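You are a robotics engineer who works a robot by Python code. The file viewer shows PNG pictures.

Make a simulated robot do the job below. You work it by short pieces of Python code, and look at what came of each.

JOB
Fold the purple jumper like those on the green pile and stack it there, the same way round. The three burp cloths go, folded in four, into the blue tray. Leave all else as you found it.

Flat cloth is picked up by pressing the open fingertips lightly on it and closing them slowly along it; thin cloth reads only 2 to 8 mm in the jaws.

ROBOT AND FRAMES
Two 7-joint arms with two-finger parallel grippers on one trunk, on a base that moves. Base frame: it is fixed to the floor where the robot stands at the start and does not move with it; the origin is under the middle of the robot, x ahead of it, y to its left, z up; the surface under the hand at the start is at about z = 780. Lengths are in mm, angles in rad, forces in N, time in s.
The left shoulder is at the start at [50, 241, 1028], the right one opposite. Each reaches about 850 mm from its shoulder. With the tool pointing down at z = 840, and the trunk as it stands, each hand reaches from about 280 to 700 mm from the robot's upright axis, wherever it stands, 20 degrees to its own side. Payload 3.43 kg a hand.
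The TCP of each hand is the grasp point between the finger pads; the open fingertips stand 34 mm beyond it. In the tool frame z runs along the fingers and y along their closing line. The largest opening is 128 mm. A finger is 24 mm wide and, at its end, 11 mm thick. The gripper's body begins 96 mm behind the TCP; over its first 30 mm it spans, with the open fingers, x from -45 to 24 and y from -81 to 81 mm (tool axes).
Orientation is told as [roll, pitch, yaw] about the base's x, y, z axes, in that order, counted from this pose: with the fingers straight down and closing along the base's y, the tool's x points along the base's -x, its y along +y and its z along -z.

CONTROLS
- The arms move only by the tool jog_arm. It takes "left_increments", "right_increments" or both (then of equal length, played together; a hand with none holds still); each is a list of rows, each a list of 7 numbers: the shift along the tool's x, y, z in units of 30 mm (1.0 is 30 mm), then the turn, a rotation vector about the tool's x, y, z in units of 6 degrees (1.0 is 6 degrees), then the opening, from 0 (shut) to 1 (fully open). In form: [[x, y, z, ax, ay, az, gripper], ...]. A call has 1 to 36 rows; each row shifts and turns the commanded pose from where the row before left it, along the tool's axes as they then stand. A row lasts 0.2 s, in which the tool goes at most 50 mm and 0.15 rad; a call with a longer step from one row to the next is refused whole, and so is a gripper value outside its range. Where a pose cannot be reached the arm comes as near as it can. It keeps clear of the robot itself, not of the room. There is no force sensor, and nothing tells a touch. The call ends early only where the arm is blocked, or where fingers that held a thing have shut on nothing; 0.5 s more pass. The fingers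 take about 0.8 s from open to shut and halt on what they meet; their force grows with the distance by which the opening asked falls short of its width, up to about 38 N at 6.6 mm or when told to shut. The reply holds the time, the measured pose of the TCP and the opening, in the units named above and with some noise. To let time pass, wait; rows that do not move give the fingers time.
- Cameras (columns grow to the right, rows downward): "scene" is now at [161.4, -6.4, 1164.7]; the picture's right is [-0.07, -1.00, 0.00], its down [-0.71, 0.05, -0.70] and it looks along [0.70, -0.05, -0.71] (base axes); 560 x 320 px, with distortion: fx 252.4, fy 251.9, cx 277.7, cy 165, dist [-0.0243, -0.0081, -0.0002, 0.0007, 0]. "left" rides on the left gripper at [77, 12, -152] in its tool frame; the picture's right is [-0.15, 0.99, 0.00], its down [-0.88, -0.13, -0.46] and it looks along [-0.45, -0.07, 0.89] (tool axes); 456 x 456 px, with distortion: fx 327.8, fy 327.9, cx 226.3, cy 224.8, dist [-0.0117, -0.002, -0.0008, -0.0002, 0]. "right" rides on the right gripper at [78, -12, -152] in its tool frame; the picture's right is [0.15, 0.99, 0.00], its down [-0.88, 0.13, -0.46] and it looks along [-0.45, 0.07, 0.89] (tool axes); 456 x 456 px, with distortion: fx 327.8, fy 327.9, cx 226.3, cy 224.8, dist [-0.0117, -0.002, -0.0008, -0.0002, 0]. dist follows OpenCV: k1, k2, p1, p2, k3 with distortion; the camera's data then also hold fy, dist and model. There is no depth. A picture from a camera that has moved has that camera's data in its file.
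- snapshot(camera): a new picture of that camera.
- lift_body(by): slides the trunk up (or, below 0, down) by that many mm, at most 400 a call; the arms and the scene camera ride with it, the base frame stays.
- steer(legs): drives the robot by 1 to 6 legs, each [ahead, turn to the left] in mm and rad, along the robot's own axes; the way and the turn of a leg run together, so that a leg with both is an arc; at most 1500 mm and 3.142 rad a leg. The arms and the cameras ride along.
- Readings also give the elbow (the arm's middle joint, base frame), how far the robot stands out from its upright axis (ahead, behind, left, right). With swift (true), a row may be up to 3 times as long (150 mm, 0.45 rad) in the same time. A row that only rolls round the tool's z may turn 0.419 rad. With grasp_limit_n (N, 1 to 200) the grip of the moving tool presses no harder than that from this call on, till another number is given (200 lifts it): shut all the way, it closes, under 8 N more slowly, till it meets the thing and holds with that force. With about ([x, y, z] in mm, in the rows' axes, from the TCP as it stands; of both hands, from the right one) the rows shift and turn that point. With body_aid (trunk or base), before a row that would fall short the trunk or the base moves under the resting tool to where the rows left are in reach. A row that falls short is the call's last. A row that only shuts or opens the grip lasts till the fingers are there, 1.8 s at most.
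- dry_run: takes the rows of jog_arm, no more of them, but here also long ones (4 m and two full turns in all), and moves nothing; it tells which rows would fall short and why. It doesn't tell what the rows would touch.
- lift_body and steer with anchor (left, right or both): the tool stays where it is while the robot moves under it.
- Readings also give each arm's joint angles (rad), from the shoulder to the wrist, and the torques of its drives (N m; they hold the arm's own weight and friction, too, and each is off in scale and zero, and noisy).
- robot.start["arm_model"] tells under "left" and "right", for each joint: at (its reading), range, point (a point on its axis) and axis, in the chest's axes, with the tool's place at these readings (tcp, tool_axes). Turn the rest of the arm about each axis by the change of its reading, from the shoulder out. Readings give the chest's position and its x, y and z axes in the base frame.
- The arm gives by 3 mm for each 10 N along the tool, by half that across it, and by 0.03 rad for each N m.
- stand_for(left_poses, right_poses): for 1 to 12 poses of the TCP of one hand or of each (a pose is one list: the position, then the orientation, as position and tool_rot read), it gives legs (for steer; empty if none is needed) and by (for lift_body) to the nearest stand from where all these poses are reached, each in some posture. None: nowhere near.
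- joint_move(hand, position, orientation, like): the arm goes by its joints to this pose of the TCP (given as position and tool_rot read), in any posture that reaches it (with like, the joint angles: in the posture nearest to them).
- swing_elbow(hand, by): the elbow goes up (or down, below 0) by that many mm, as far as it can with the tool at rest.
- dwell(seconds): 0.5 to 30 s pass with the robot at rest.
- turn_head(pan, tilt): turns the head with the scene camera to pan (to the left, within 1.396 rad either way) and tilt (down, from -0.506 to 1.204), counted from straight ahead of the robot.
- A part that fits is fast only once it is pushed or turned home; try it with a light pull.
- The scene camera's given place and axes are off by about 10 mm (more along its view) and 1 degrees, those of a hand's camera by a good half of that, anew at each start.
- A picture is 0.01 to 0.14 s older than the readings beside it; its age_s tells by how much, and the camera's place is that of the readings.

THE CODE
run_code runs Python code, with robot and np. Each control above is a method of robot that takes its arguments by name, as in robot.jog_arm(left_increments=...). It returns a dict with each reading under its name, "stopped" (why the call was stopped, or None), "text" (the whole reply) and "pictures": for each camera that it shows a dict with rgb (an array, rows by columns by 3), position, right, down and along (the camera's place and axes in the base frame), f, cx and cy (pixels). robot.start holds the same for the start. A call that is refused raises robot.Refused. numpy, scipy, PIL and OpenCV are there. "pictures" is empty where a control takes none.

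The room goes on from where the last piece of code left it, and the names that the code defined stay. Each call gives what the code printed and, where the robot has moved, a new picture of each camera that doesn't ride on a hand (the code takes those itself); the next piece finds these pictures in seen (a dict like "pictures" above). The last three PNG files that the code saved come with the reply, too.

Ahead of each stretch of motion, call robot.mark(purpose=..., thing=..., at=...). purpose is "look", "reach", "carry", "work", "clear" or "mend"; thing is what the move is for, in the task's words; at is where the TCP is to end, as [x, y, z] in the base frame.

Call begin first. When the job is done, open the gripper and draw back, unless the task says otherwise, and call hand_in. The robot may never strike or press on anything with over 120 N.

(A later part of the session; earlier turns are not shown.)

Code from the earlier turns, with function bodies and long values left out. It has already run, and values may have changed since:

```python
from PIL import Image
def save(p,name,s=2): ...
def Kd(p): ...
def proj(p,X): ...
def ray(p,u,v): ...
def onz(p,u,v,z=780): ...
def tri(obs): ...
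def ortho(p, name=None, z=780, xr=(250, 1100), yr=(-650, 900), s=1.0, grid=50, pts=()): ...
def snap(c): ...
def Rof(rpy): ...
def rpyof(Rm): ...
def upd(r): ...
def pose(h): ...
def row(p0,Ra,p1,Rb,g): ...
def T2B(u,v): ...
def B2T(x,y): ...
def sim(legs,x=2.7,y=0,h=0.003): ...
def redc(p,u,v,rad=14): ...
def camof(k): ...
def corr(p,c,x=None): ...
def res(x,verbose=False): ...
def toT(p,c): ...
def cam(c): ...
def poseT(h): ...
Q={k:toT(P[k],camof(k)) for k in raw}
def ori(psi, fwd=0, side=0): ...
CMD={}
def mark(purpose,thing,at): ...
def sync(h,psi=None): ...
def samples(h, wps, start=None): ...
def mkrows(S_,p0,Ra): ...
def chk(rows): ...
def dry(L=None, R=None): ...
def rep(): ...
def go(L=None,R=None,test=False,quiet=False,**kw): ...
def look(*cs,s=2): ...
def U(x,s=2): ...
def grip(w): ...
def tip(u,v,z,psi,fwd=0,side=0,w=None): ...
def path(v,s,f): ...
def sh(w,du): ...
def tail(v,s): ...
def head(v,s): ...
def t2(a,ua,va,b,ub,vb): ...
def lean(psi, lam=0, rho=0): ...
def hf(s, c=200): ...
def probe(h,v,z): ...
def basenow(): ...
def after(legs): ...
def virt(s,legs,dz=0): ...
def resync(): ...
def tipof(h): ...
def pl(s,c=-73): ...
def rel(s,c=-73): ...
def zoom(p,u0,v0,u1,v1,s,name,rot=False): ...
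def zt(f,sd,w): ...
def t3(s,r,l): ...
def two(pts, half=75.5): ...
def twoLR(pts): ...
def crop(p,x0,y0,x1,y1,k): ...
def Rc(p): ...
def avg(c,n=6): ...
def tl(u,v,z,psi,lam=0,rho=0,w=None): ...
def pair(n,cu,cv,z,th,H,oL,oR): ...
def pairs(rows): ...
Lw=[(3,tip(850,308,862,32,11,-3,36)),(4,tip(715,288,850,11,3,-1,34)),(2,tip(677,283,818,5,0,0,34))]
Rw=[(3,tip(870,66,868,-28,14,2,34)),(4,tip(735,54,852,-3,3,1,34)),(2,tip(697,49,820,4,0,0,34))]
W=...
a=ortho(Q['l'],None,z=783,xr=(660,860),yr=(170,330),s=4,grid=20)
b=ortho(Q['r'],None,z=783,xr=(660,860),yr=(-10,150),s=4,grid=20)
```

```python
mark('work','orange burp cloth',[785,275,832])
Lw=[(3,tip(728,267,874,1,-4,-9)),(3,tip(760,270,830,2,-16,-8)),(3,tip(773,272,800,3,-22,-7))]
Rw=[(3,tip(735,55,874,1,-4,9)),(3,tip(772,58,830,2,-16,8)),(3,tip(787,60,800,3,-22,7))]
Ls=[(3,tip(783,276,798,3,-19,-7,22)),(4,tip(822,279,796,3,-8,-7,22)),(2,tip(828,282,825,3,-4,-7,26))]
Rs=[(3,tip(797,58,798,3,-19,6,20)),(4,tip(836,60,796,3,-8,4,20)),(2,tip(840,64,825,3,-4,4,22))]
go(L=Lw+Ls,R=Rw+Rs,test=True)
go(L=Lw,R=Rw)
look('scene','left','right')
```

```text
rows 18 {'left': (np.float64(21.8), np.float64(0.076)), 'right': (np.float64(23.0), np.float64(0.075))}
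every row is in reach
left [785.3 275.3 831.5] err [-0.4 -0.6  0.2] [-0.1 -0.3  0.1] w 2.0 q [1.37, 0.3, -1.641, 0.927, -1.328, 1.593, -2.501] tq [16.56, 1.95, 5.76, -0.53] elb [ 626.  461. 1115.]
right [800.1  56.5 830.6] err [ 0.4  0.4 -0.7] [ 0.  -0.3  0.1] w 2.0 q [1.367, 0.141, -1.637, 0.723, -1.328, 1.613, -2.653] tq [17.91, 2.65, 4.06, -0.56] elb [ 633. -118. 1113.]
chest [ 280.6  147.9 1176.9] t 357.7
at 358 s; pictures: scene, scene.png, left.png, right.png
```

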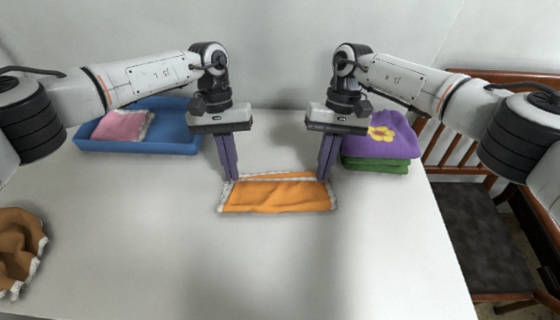

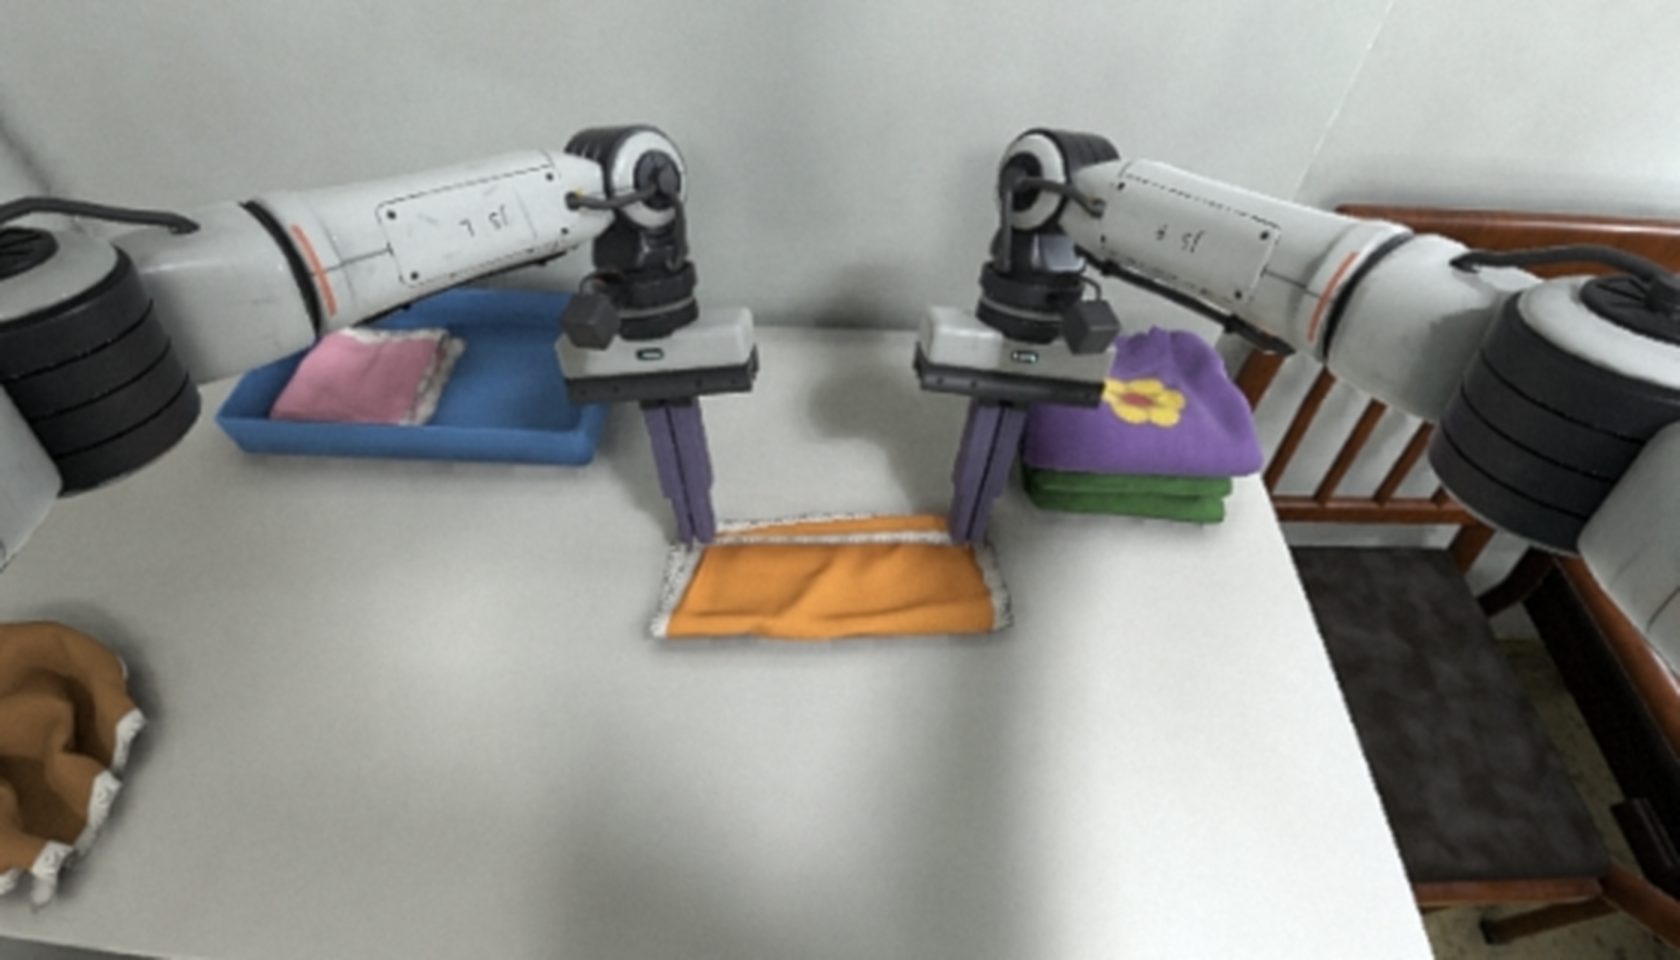

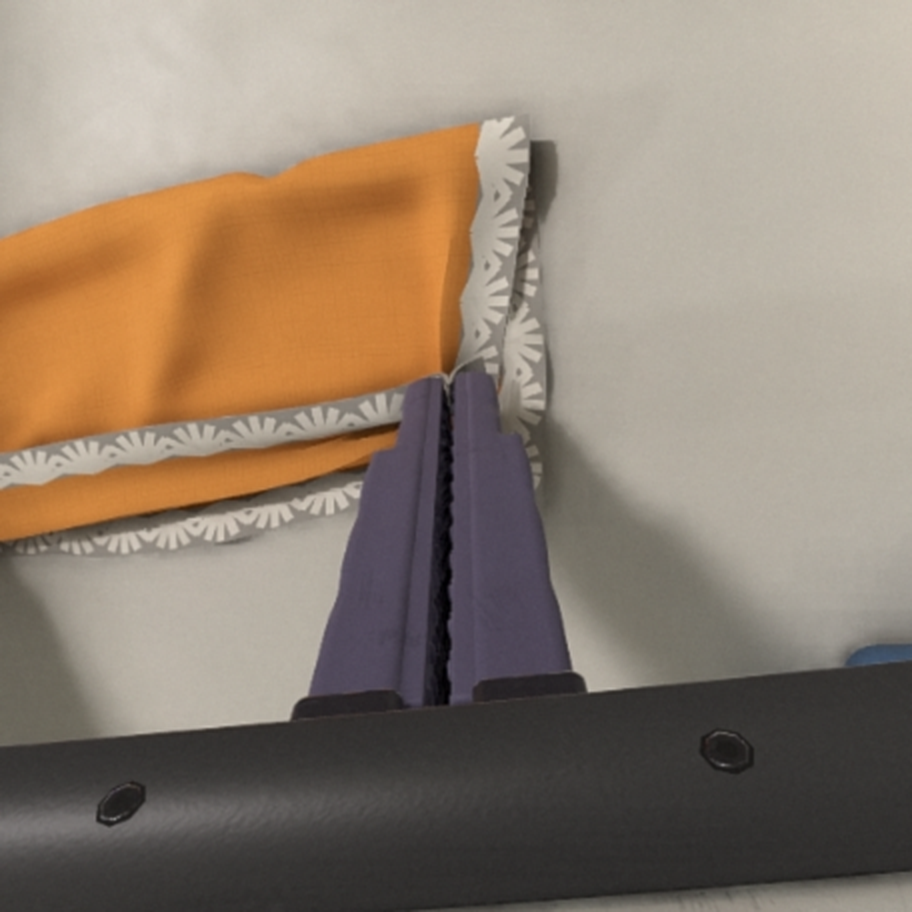

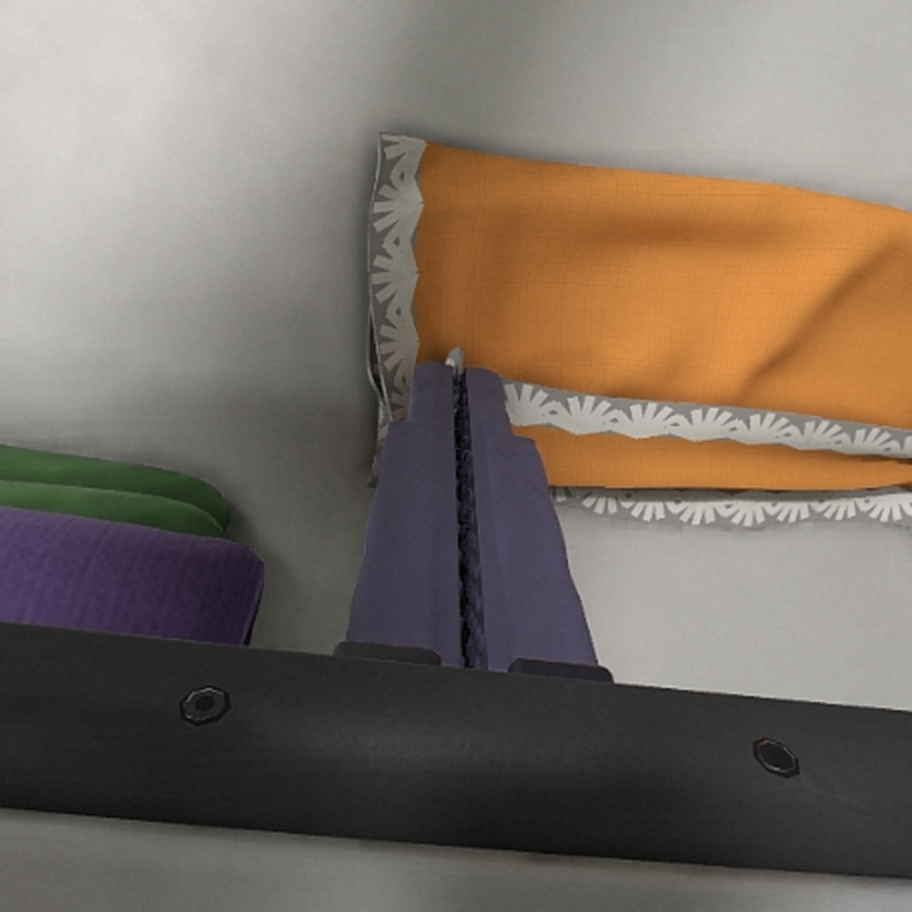

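```python
mark('mend','orange burp cloth',[670,272,915])
Lw=[(3,tip(735,271,852,3,-18,-8)),(3,tip(680,269,884,3,-12,-9)),(2,tip(658,268,881,3,-10,-9))]
Rw=[(3,tip(748,59,852,3,-18,8)),(3,tip(693,57,884,3,-12,9)),(2,tip(671,56,881,3,-10,9))]
go(L=Lw,R=Rw)
avg('scene',3); look('left','right'); save(Q['s'],'scene.png',3)
a=ortho(Q['l'],None,z=788,xr=(640,840),yr=(170,330),s=4,grid=20)
b=ortho(Q['r'],None,z=788,xr=(640,840),yr=(-10,150),s=4,grid=20)
Image.fromarray(np.hstack([a,b])).save('o1.png')
```

```text
left [663.9 273.1 914. ] err [ 0.  -0.1 -0.1] [ 0.1 -0.1  0.1] w 2.0 q [1.511, 0.728, -1.609, 1.918, -1.421, 1.435, -1.929] tq [12.2, 1.34, 6.88, -0.76] elb [ 575.  580. 1163.]
right [677.   51.  913.9] err [ 0.1  0.3 -0.2] [-0.   0.1  0. ] w 2.0 q [1.511, 0.623, -1.607, 1.827, -1.412, 1.435, -2.021] tq [14.49, 3.09, 6.19, -0.45] elb [ 593. -259. 1162.]
chest [ 280.7  148.1 1177.9] t 359.9
at 360 s; pictures: scene, right.png, scene.png, o1.png
```

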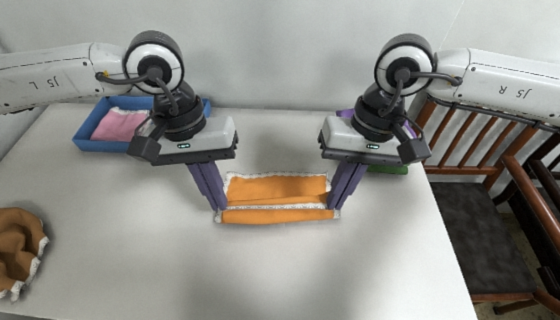

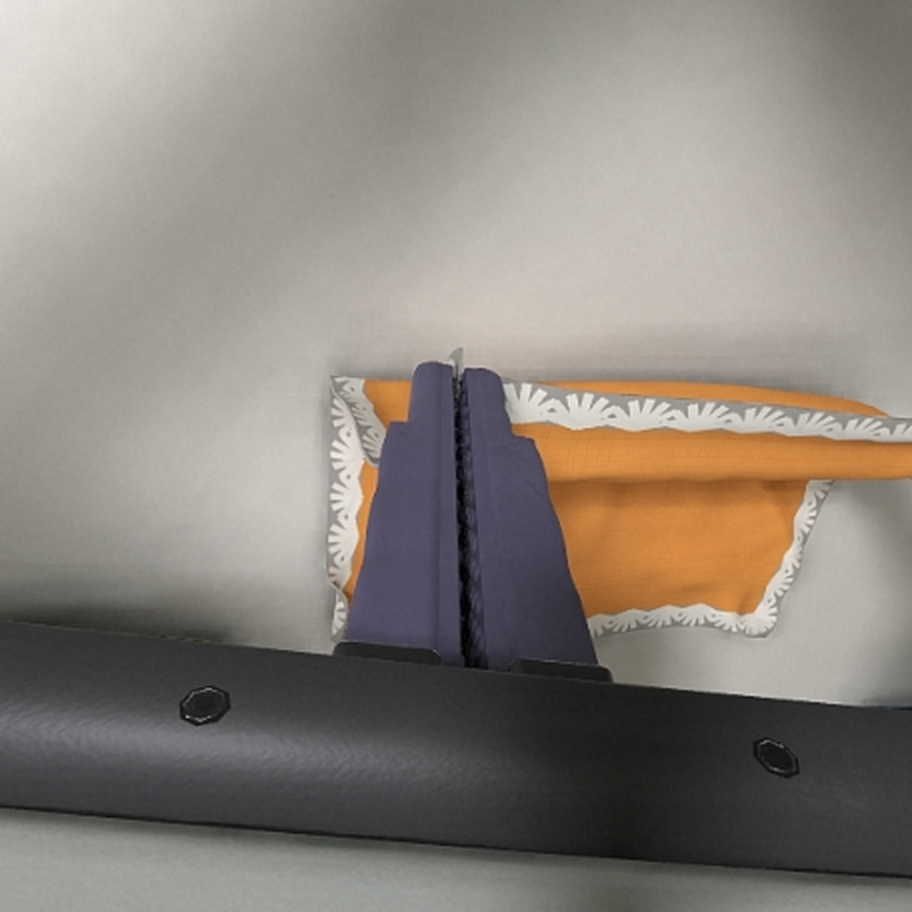

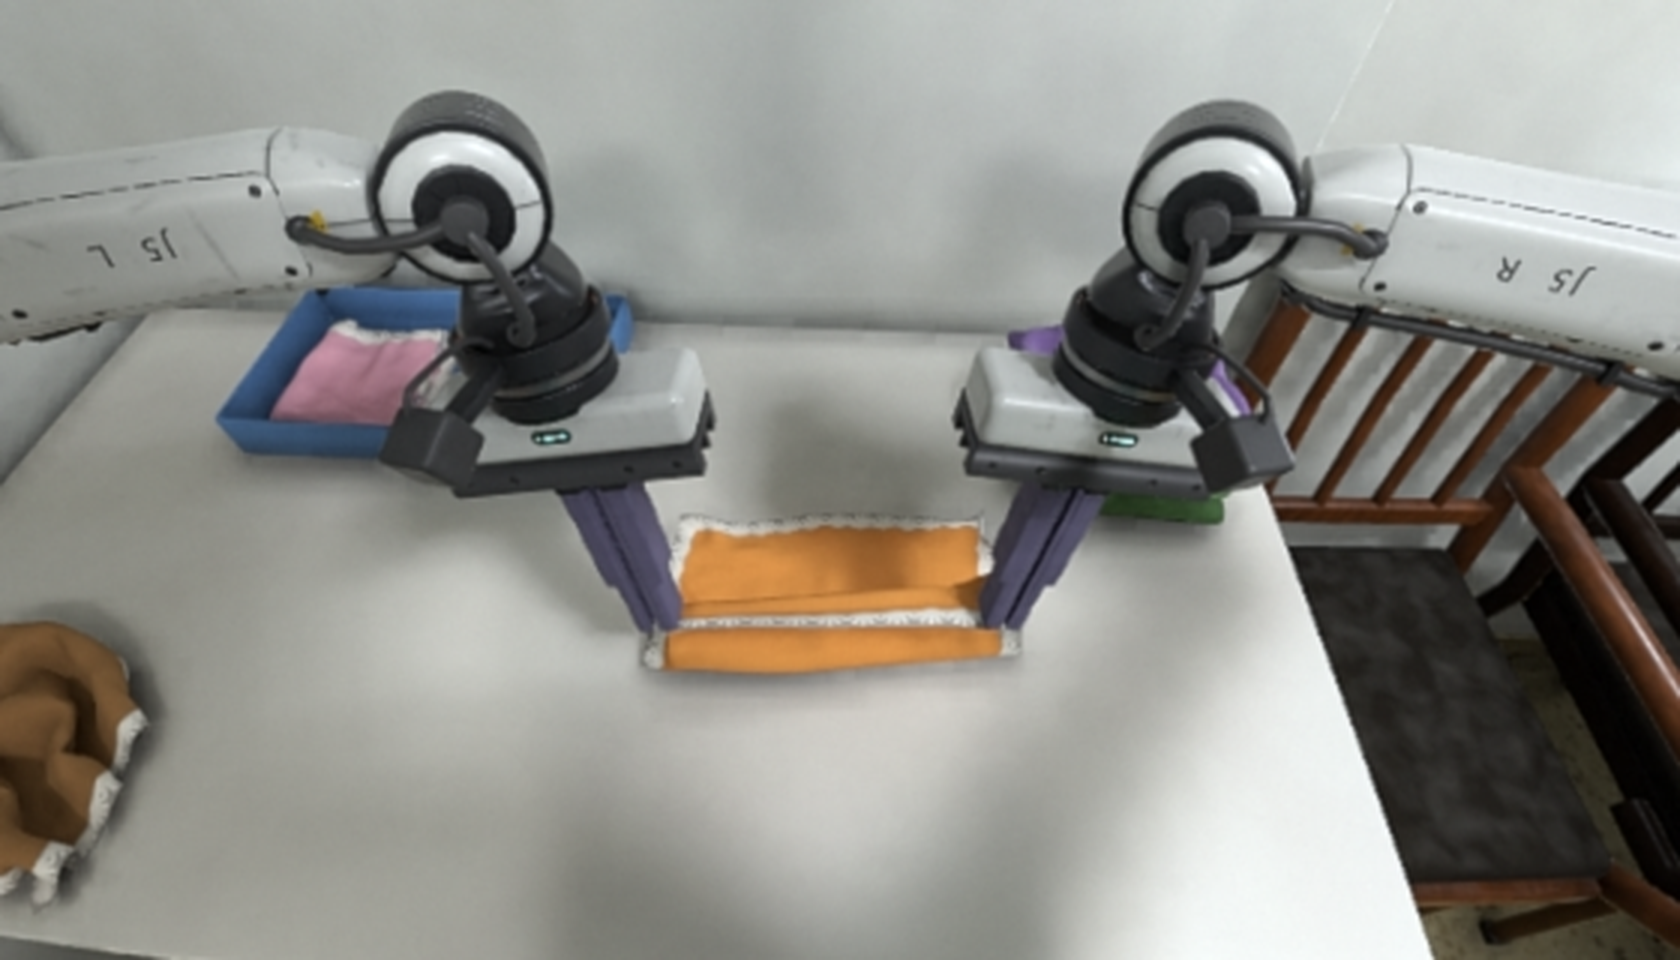

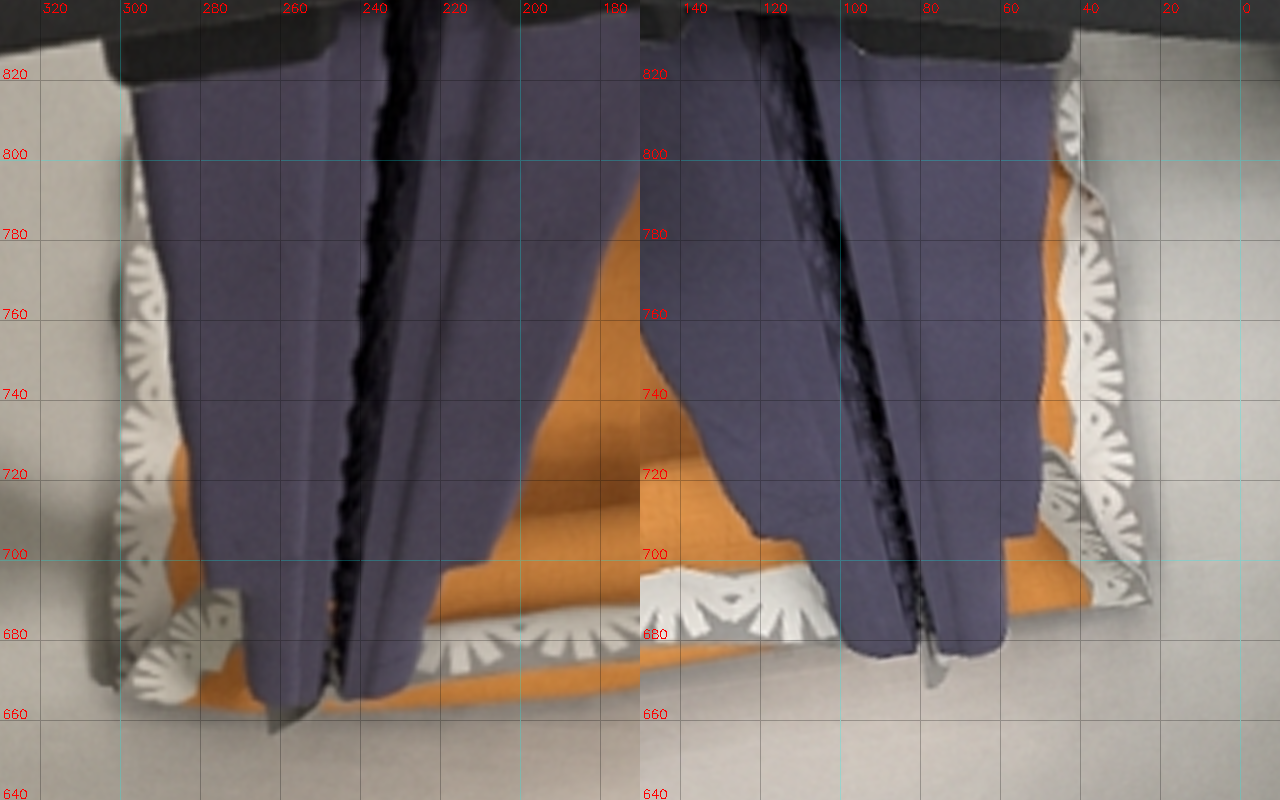

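```python
mark('work','orange burp cloth',[770,275,832])
Lw=[(3,tip(705,270,866,3,-14,-8)),(3,tip(745,271,825,3,-19,-8)),(2,tip(757,272,800,3,-22,-7))]
Rw=[(3,tip(718,58,866,3,-14,8)),(3,tip(758,59,825,3,-19,8)),(2,tip(771,60,800,3,-22,7))]
go(L=Lw,R=Rw,quiet=True)
Q['l0']=cam('left'); Q['r0']=cam('right'); Image.fromarray(np.hstack([Q['r0']['rgb'],Q['l0']['rgb']])).resize((1600,800),Image.LANCZOS).save('z1.png')
mark('clear','orange burp cloth',[825,285,860])
Ls=[(3,tip(762,277,799,3,-20,-7,22)),(5,tip(815,279,795,3,-8,-7,22)),(2,tip(822,283,825,3,-4,-7,26))]
Rs=[(3,tip(776,56,799,3,-20,6,20)),(5,tip(829,58,795,3,-8,4,20)),(2,tip(834,63,825,3,-4,4,22))]
go(L=Ls,R=Rs)
avg('scene',4); look('left','right'); save(Q['s'],'scene.png',3)
Image.fromarray(np.hstack([Q['r']['rgb'],Q['l']['rgb']])).resize((1600,800),Image.LANCZOS).save('z2.png')
Image.fromarray(np.hstack([Q['r0']['rgb'],Q['l0']['rgb']])).resize((1600,800),Image.LANCZOS).save('z1.png')
```

```text
left [824.3 286.8 859. ] err [-0.1 -0.3  0.3] [-0.  -0.   0.1] w 26.0 q [1.461, 0.461, -1.663, 1.227, -1.478, 1.37, -2.34] tq [15.25, 1.04, 6.58, -1.0] elb [ 616.  509. 1143.]
right [836.8  60.8 858.8] err [ 0.5  0.1 -0. ] [-0.  -0.2  0. ] w 23.0 q [1.478, 0.262, -1.698, 1.061, -1.478, 1.393, -2.409] tq [17.21, 1.59, 5.64, -1.13] elb [ 633. -154. 1146.]
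chest [ 280.6  148.  1176.6] t 364.9
at 365 s; pictures: scene, scene.png, z2.png, z1.png
```

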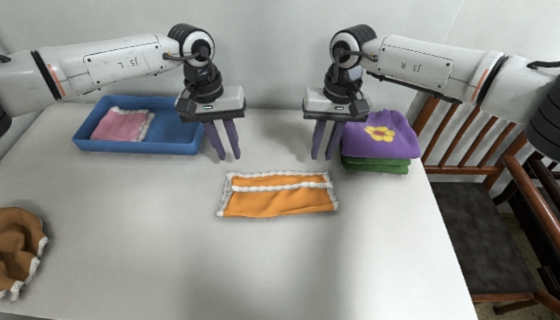

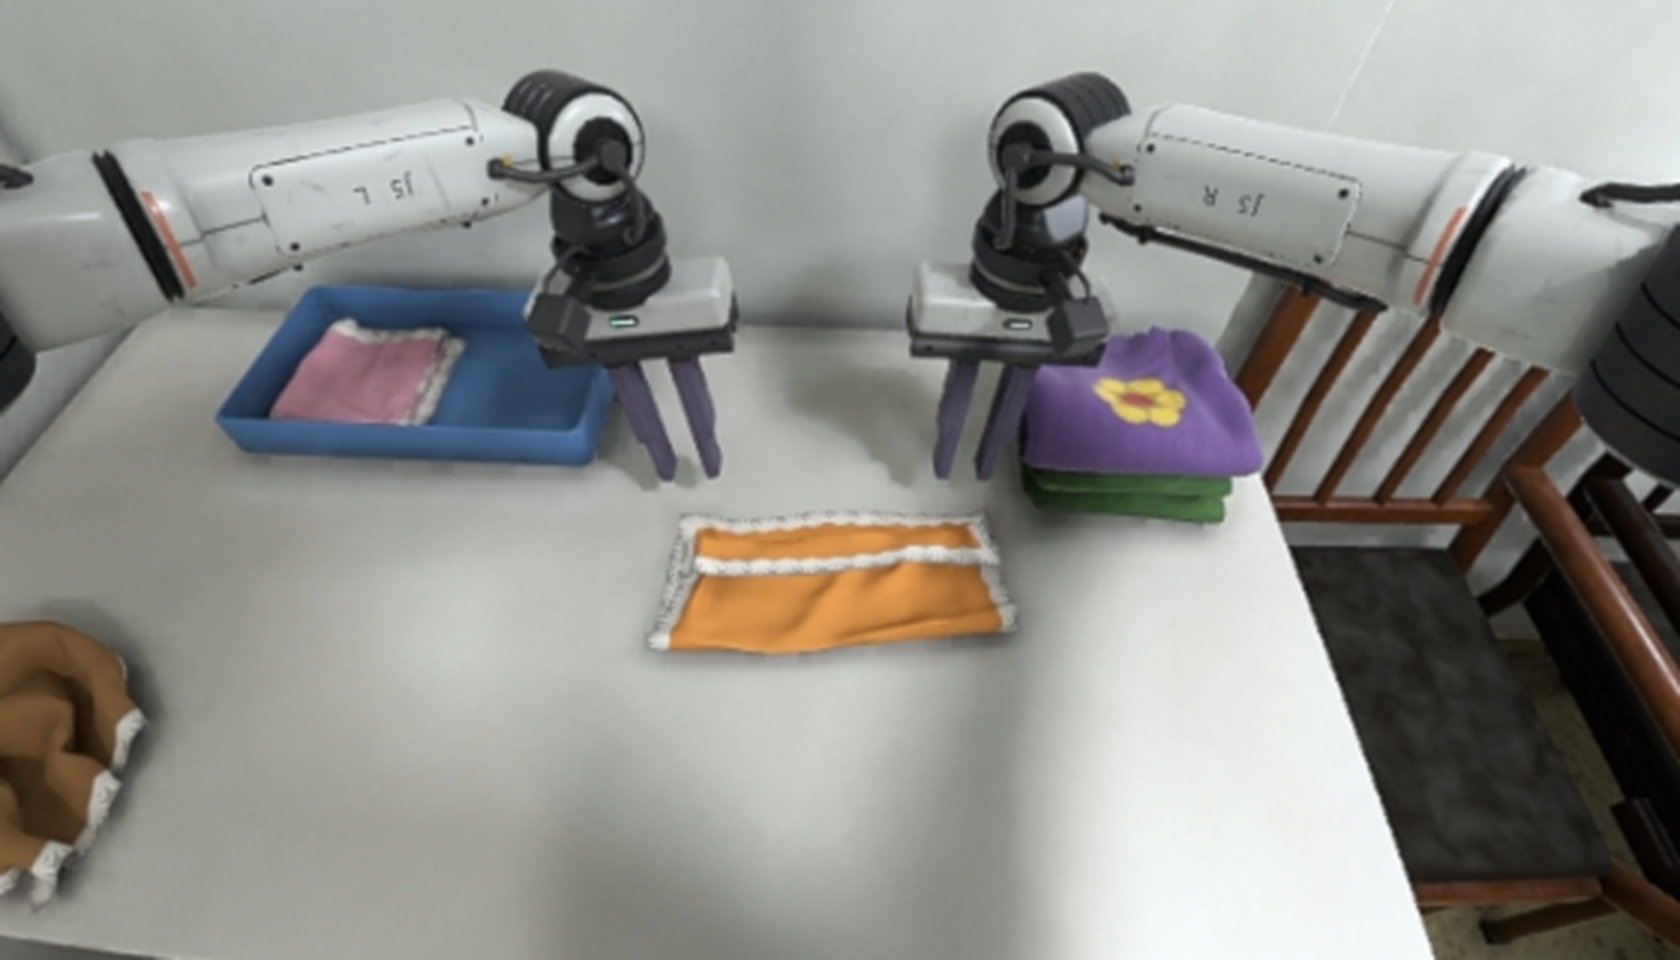

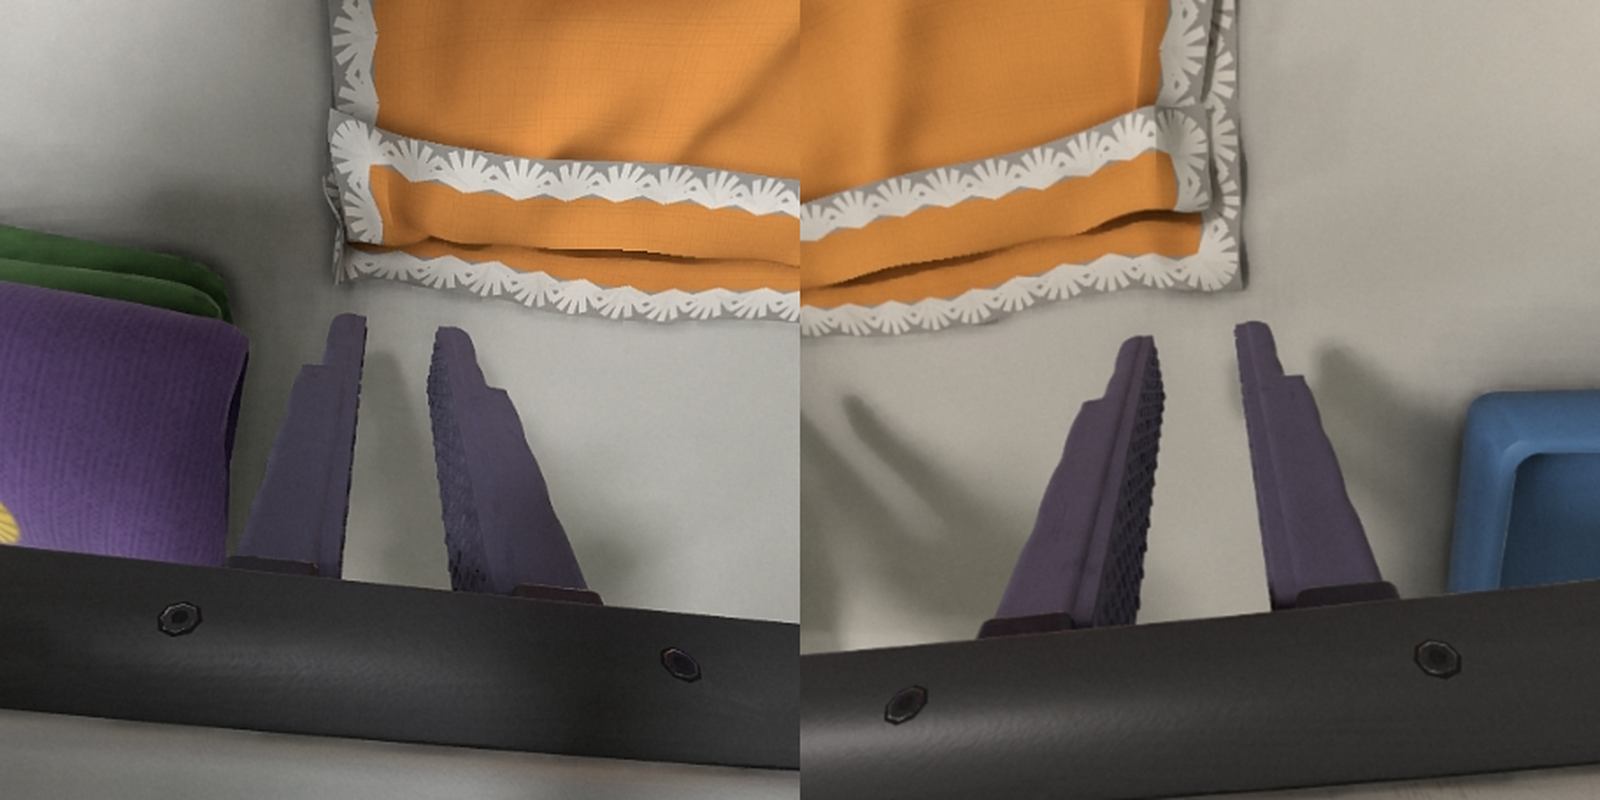

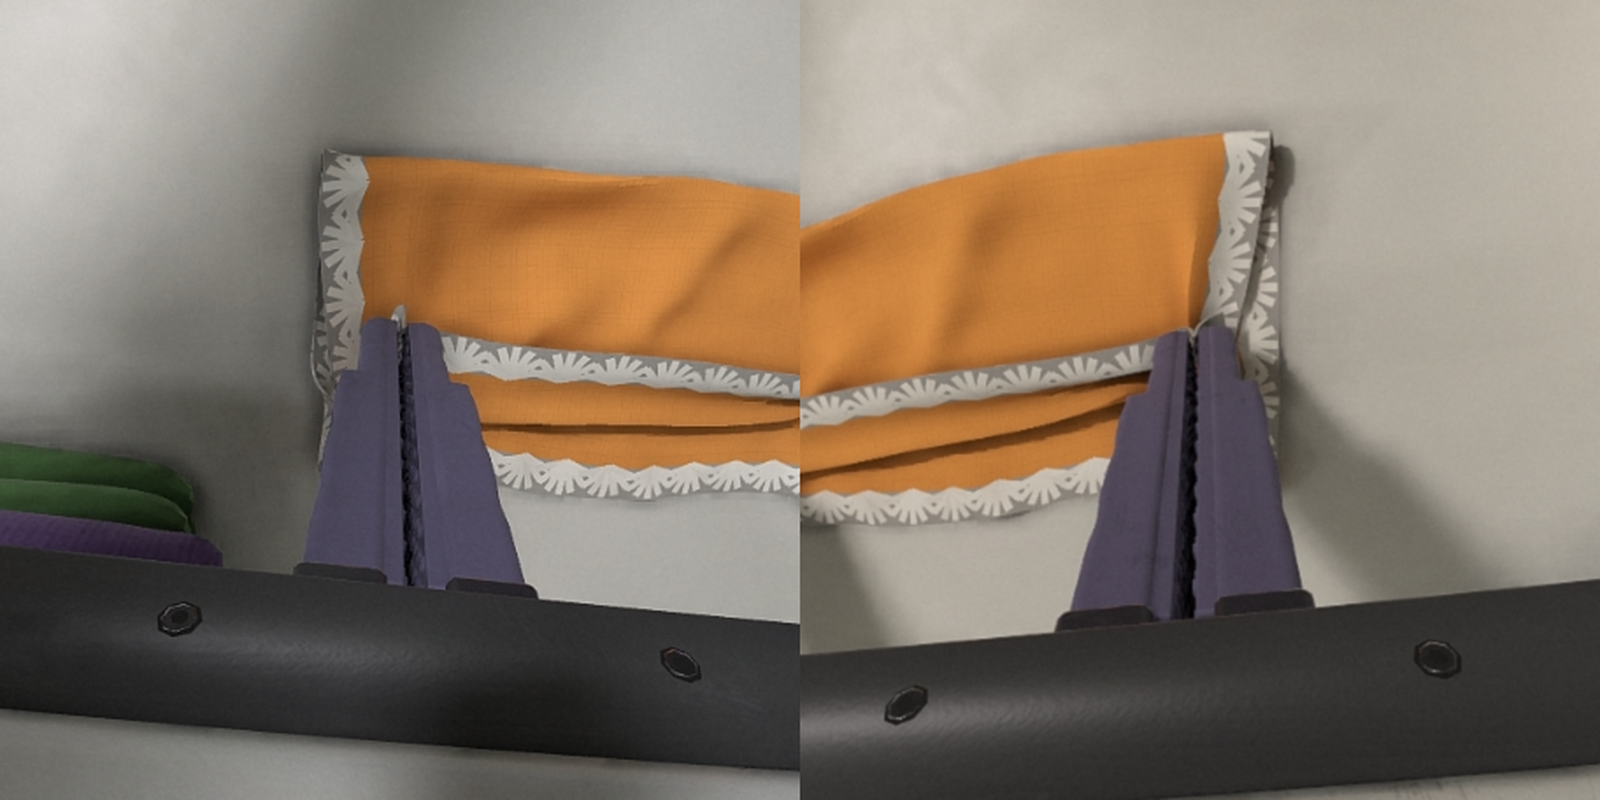

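```python
avg('scene',8); avg('left',4); avg('right',4)
zoom(Q['s'],212,165,345,222,12,'z1.png')
zoom(Q['l'],100,30,270,180,8,'z2.png',rot=True)
zoom(Q['r'],170,30,340,180,8,'z3.png',rot=True)
```

```text
at 365 s; pictures: z1.png, z2.png, z3.png
```

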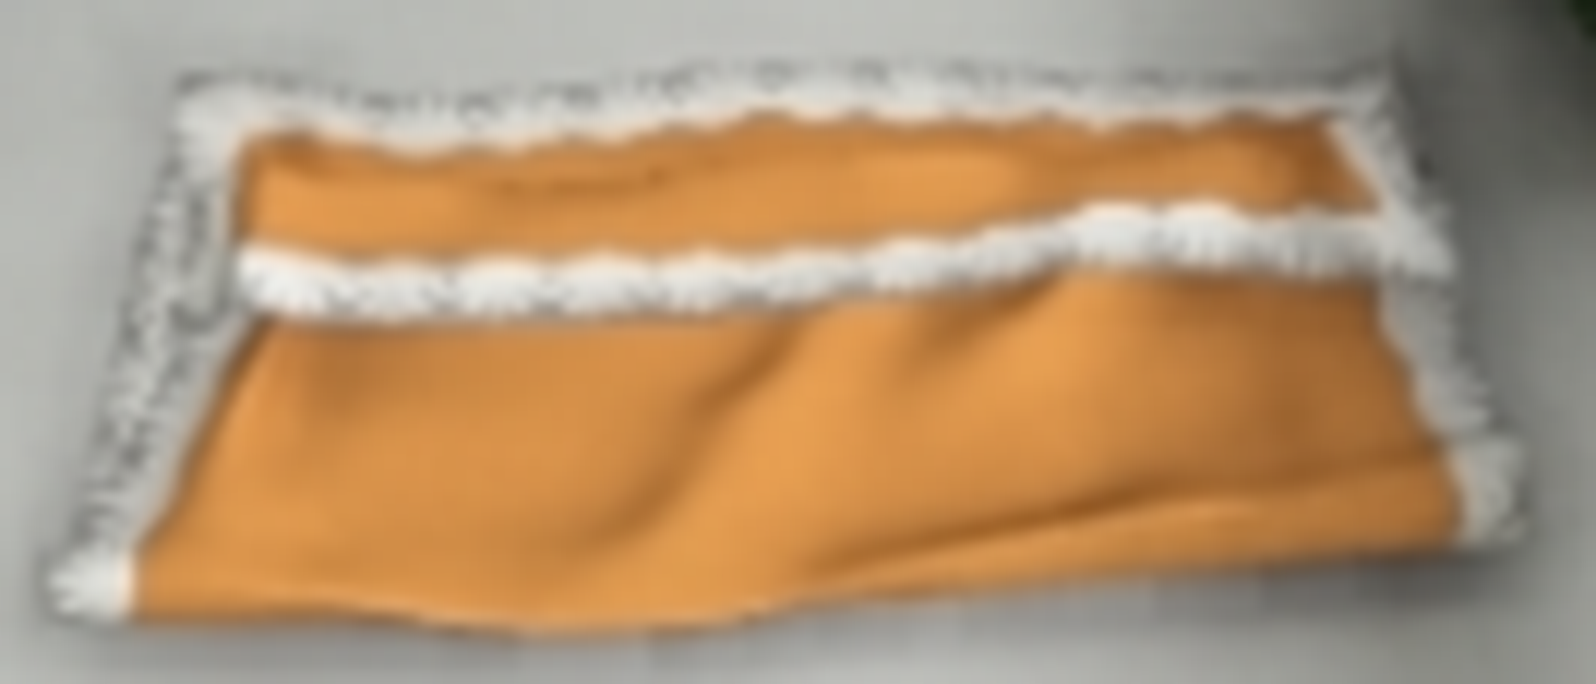

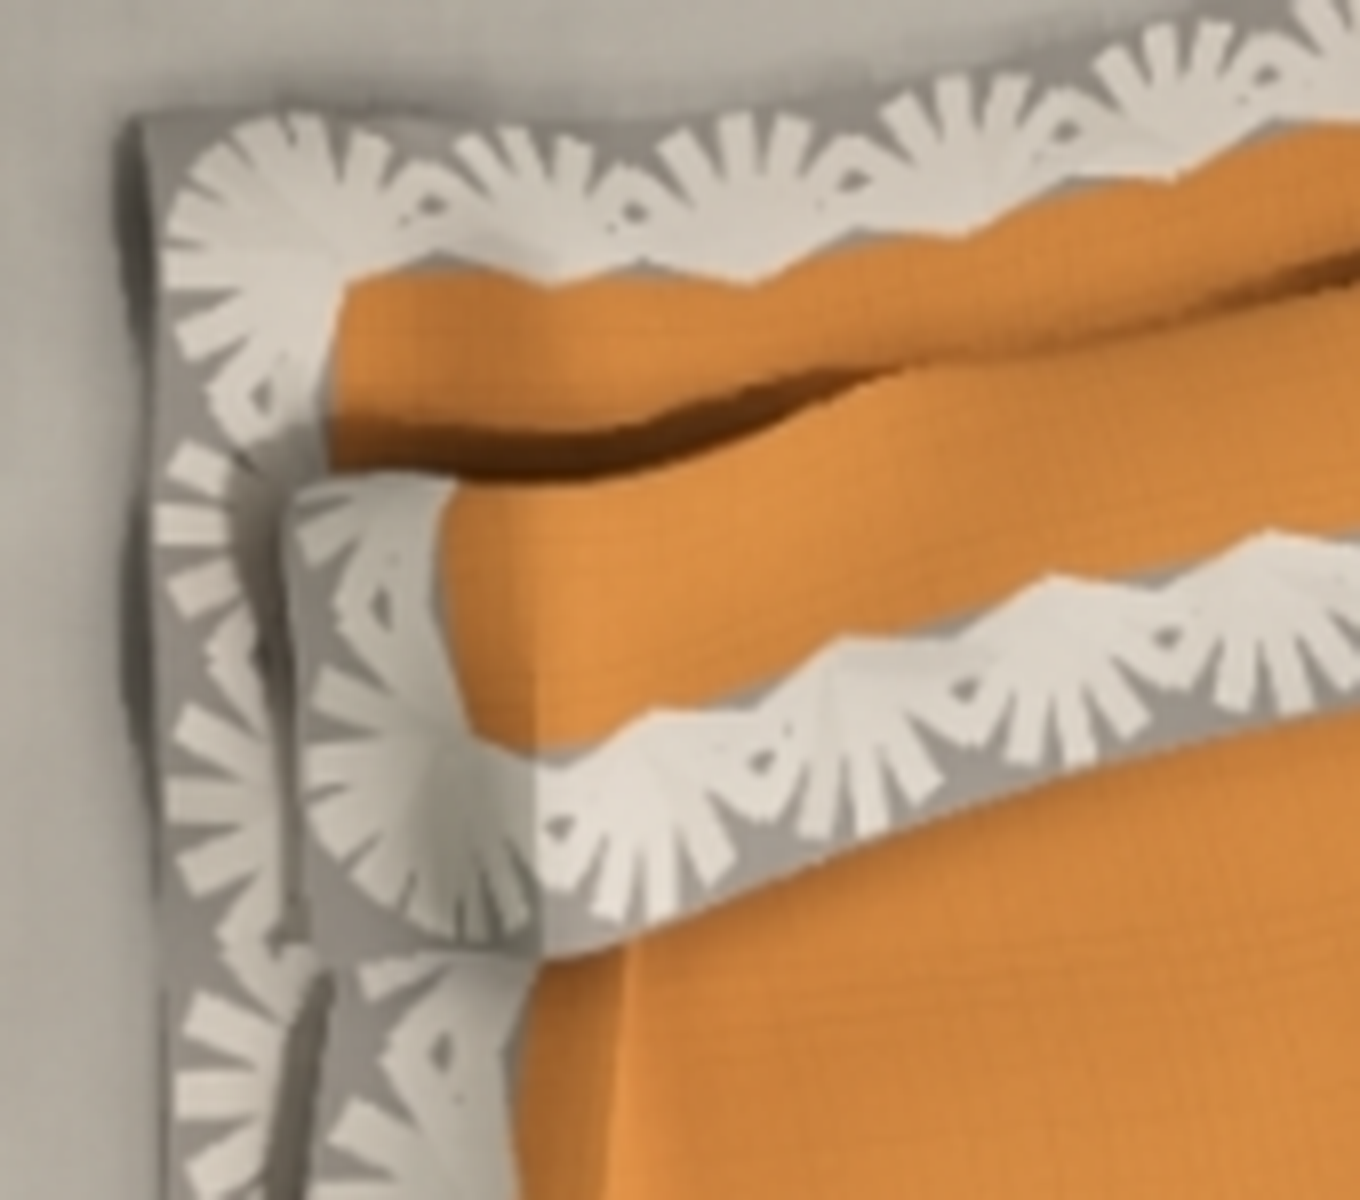

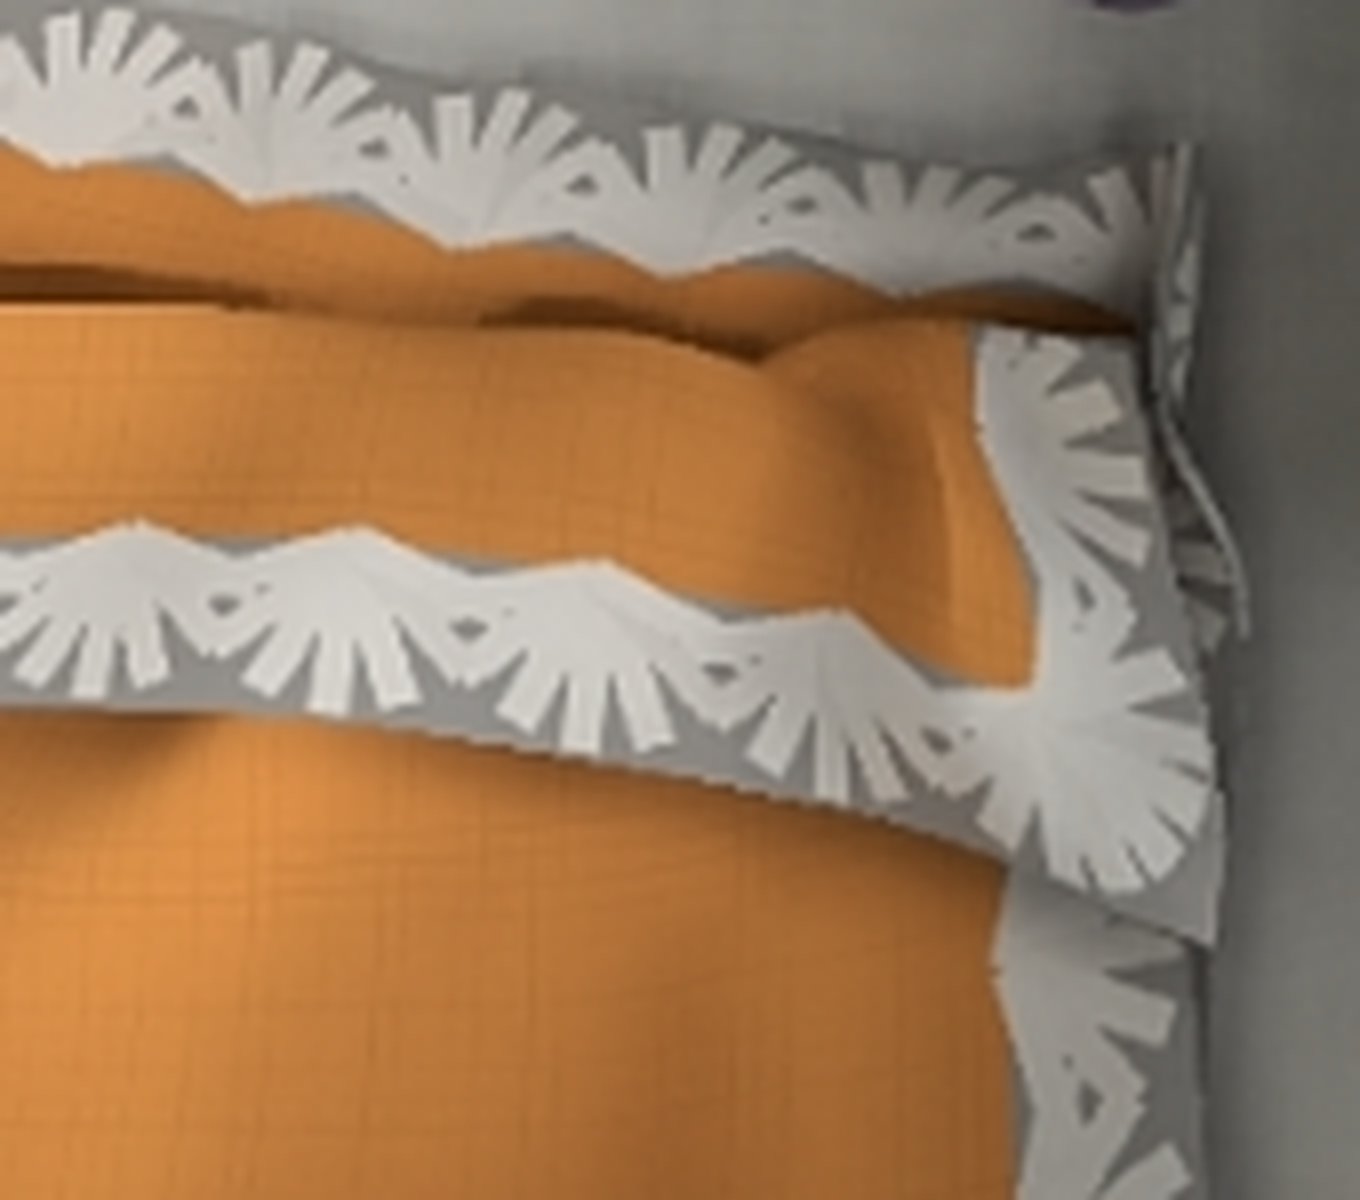

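```python
from scipy.ndimage import uniform_filter, gaussian_filter
def sweep(A,B,xr,yr,zs,win=21,s=2,blur=0):
    S=[]
    for z in zs:
        a=ortho(A,None,z=z,xr=xr,yr=yr,s=s,grid=0).astype(float); b=ortho(B,None,z=z,xr=xr,yr=yr,s=s,grid=0).astype(float)
        a=a[...,2]; b=b[...,2]
        if blur: a=gaussian_filter(a,blur)
        ma=uniform_filter(a,win); mb=uniform_filter(b,win)
        va=uniform_filter(a*a,win)-ma**2; vb=uniform_filter(b*b,win)-mb**2
        S.append((uniform_filter(a*b,win)-ma*mb)/np.sqrt(np.maximum(va,20)*np.maximum(vb,20)))
    return np.array(S)
zs=np.arange(778,815,1.); xr=(700,840); yr=(20,310)
for A,B,bl in(('l','r',0),('l','s',3),('r','s',3)):
    S=sweep(Q[A],Q[B],xr,yr,zs,win=41,blur=bl)
    print(A,B)
    for v in range(280,30,-30):
        out=[]
        for u in (int(748+ (280-v)*0.075), int(800+(280-v)*0.06)):
            k=S[:,int((xr[1]-u)*2),int((yr[1]-v)*2)]; out.append((u,zs[k.argmax()],round(k.max(),2)))
        print(v,out)
a=ortho(Q['l'],None,z=794,xr=(680,840),yr=(120,320),s=4,grid=20); b=ortho(Q['r'],None,z=794,xr=(680,840),yr=(10,210),s=4,grid=20)
Image.fromarray(np.hstack([a,b])).save('o1.png')
```

```text
l r
280 [(748, np.float64(778.0), np.float64(0.0)), (800, np.float64(778.0), np.float64(0.0))]
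250 [(750, np.float64(778.0), np.float64(0.0)), (801, np.float64(781.0), np.float64(0.19))]
220 [(752, np.float64(778.0), np.float64(0.61)), (803, np.float64(785.0), np.float64(0.88))]
190 [(754, np.float64(803.0), np.float64(0.99)), (805, np.float64(785.0), np.float64(0.94))]
160 [(757, np.float64(790.0), np.float64(0.98)), (807, np.float64(785.0), np.float64(0.97))]
130 [(759, np.float64(791.0), np.float64(0.96)), (809, np.float64(785.0), np.float64(0.96))]
100 [(761, np.float64(778.0), np.float64(0.45)), (810, np.float64(778.0), np.float64(0.84))]
70 [(763, np.float64(802.0), np.float64(0.0)), (812, np.float64(810.0), np.float64(0.0))]
40 [(766, np.float64(782.0), np.float64(0.0)), (814, np.float64(812.0), np.float64(0.0))]
l s
280 [(748, np.float64(805.0), np.float64(0.66)), (800, np.float64(788.0), np.float64(0.96))]
250 [(750, np.float64(794.0), np.float64(0.9)), (801, np.float64(787.0), np.float64(0.84))]
220 [(752, np.float64(789.0), np.float64(0.98)), (803, np.float64(786.0), np.float64(0.97))]
190 [(754, np.float64(788.0), np.float64(0.99)), (805, np.float64(785.0), np.float64(0.98))]
160 [(757, np.float64(790.0), np.float64(0.98)), (807, np.float64(785.0), np.float64(0.99))]
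130 [(759, np.float64(791.0), np.float64(0.98)), (809, np.float64(785.0), np.float64(0.99))]
100 [(761, np.float64(778.0), np.float64(0.59)), (810, np.float64(782.0), np.float64(0.85))]
70 [(763, np.float64(780.0), np.float64(0.0)), (812, np.float64(778.0), np.float64(0.01))]
40 [(766, np.float64(811.0), np.float64(0.0)), (814, np.float64(810.0), np.float64(0.0))]
r s
280 [(748, np.float64(779.0), np.float64(0.0)), (800, np.float64(779.0), np.float64(0.0))]
250 [(750, np.float64(792.0), np.float64(0.0)), (801, np.float64(778.0), np.float64(0.48))]
220 [(752, np.float64(778.0), np.float64(0.66)), (803, np.float64(784.0), np.float64(0.98))]
190 [(754, np.float64(787.0), np.float64(0.99)), (805, np.float64(783.0), np.float64(0.99))]
160 [(757, np.float64(789.0), np.float64(0.98)), (807, np.float64(784.0), np.float64(0.99))]
130 [(759, np.float64(791.0), np.float64(0.99)), (809, np.float64(784.0), np.float64(0.99))]
100 [(761, np.float64(793.0), np.float64(0.98)), (810, np.float64(786.0), np.float64(0.97))]
70 [(763, np.float64(791.0), np.float64(0.98)), (812, np.float64(788.0), np.float64(0.95))]
40 [(766, np.float64(792.0), np.float64(0.88)), (814, np.float64(812.0), np.float64(0.64))]
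at 365 s; pictures: o1.png
```

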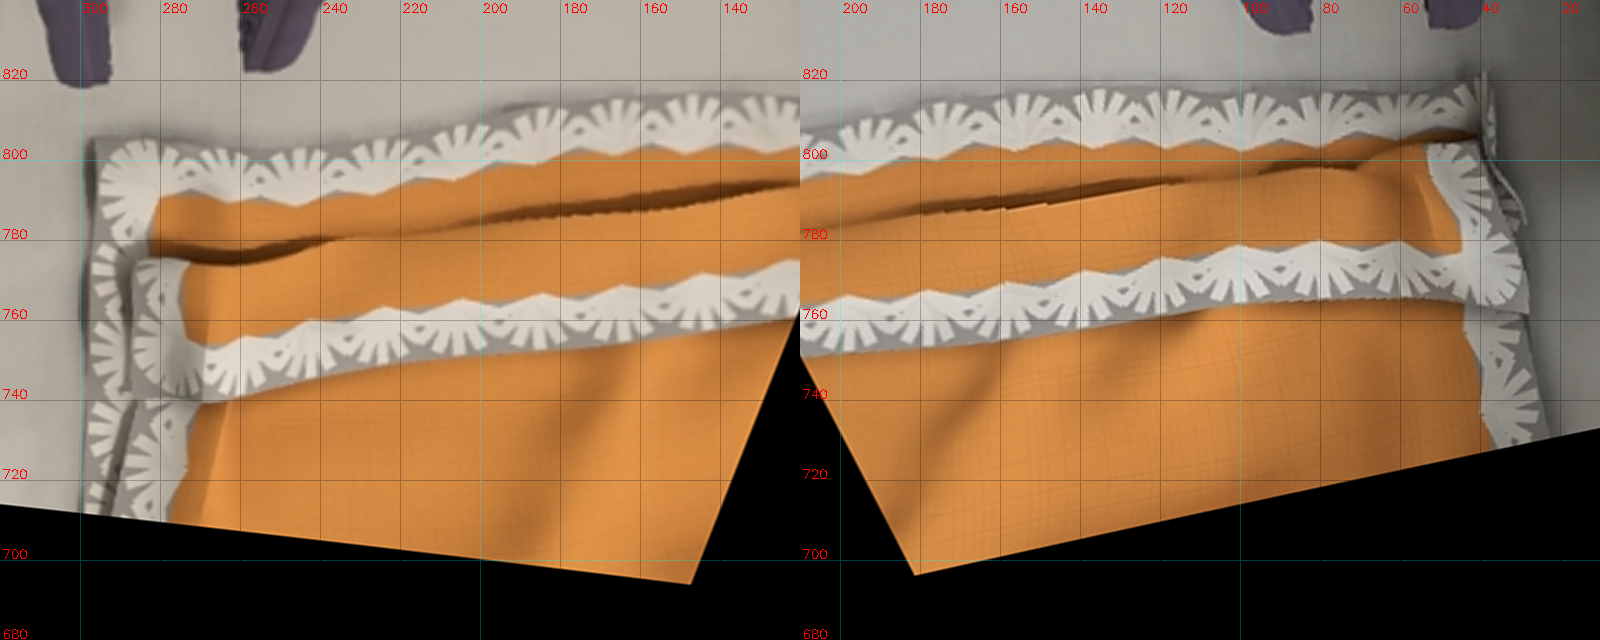

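```python
mark('mend','orange burp cloth',[815,257,822])
Lw=[(3,tip(760,266,832,4,-2,-3,30)),(3,tip(720,256,812,5,0,0,30)),(2,tip(721,255,786.5,5,0,0,30))]
Rw=[(3,tip(780,66,832,4,-2,2,30)),(3,tip(743,68,812,3,0,0,30)),(2,tip(744,68,786.5,3,0,0,30))]
go(L=Lw,R=Rw,quiet=True)
go(L=[(7,tip(790,258,786.3,5,0,0,30))],R=[(7,tip(812,70,786.3,3,0,0,30))])
look('scene','left','right')
```

```text
left [790.4 258.1 820.1] err [ 0.4  0.1 -0.2] [ 0.  -0.1  0.2] w 29.0 q [1.429, 0.408, -1.745, 1.4, -1.663, 1.321, -2.037] tq [16.11, 2.07, 6.7, -0.13] elb [ 620.  494. 1132.]
right [812.   71.1 821. ] err [0.  1.1 0.7] [-0.   0.1  0. ] w 30.0 q [1.44, 0.269, -1.761, 1.22, -1.614, 1.318, -2.227] tq [16.78, 2.36, 5.58, -0.37] elb [ 631. -157. 1133.]
chest [ 280.7  148.1 1176.6] t 369.3
at 369 s; pictures: scene, scene.png, left.png, right.png
```

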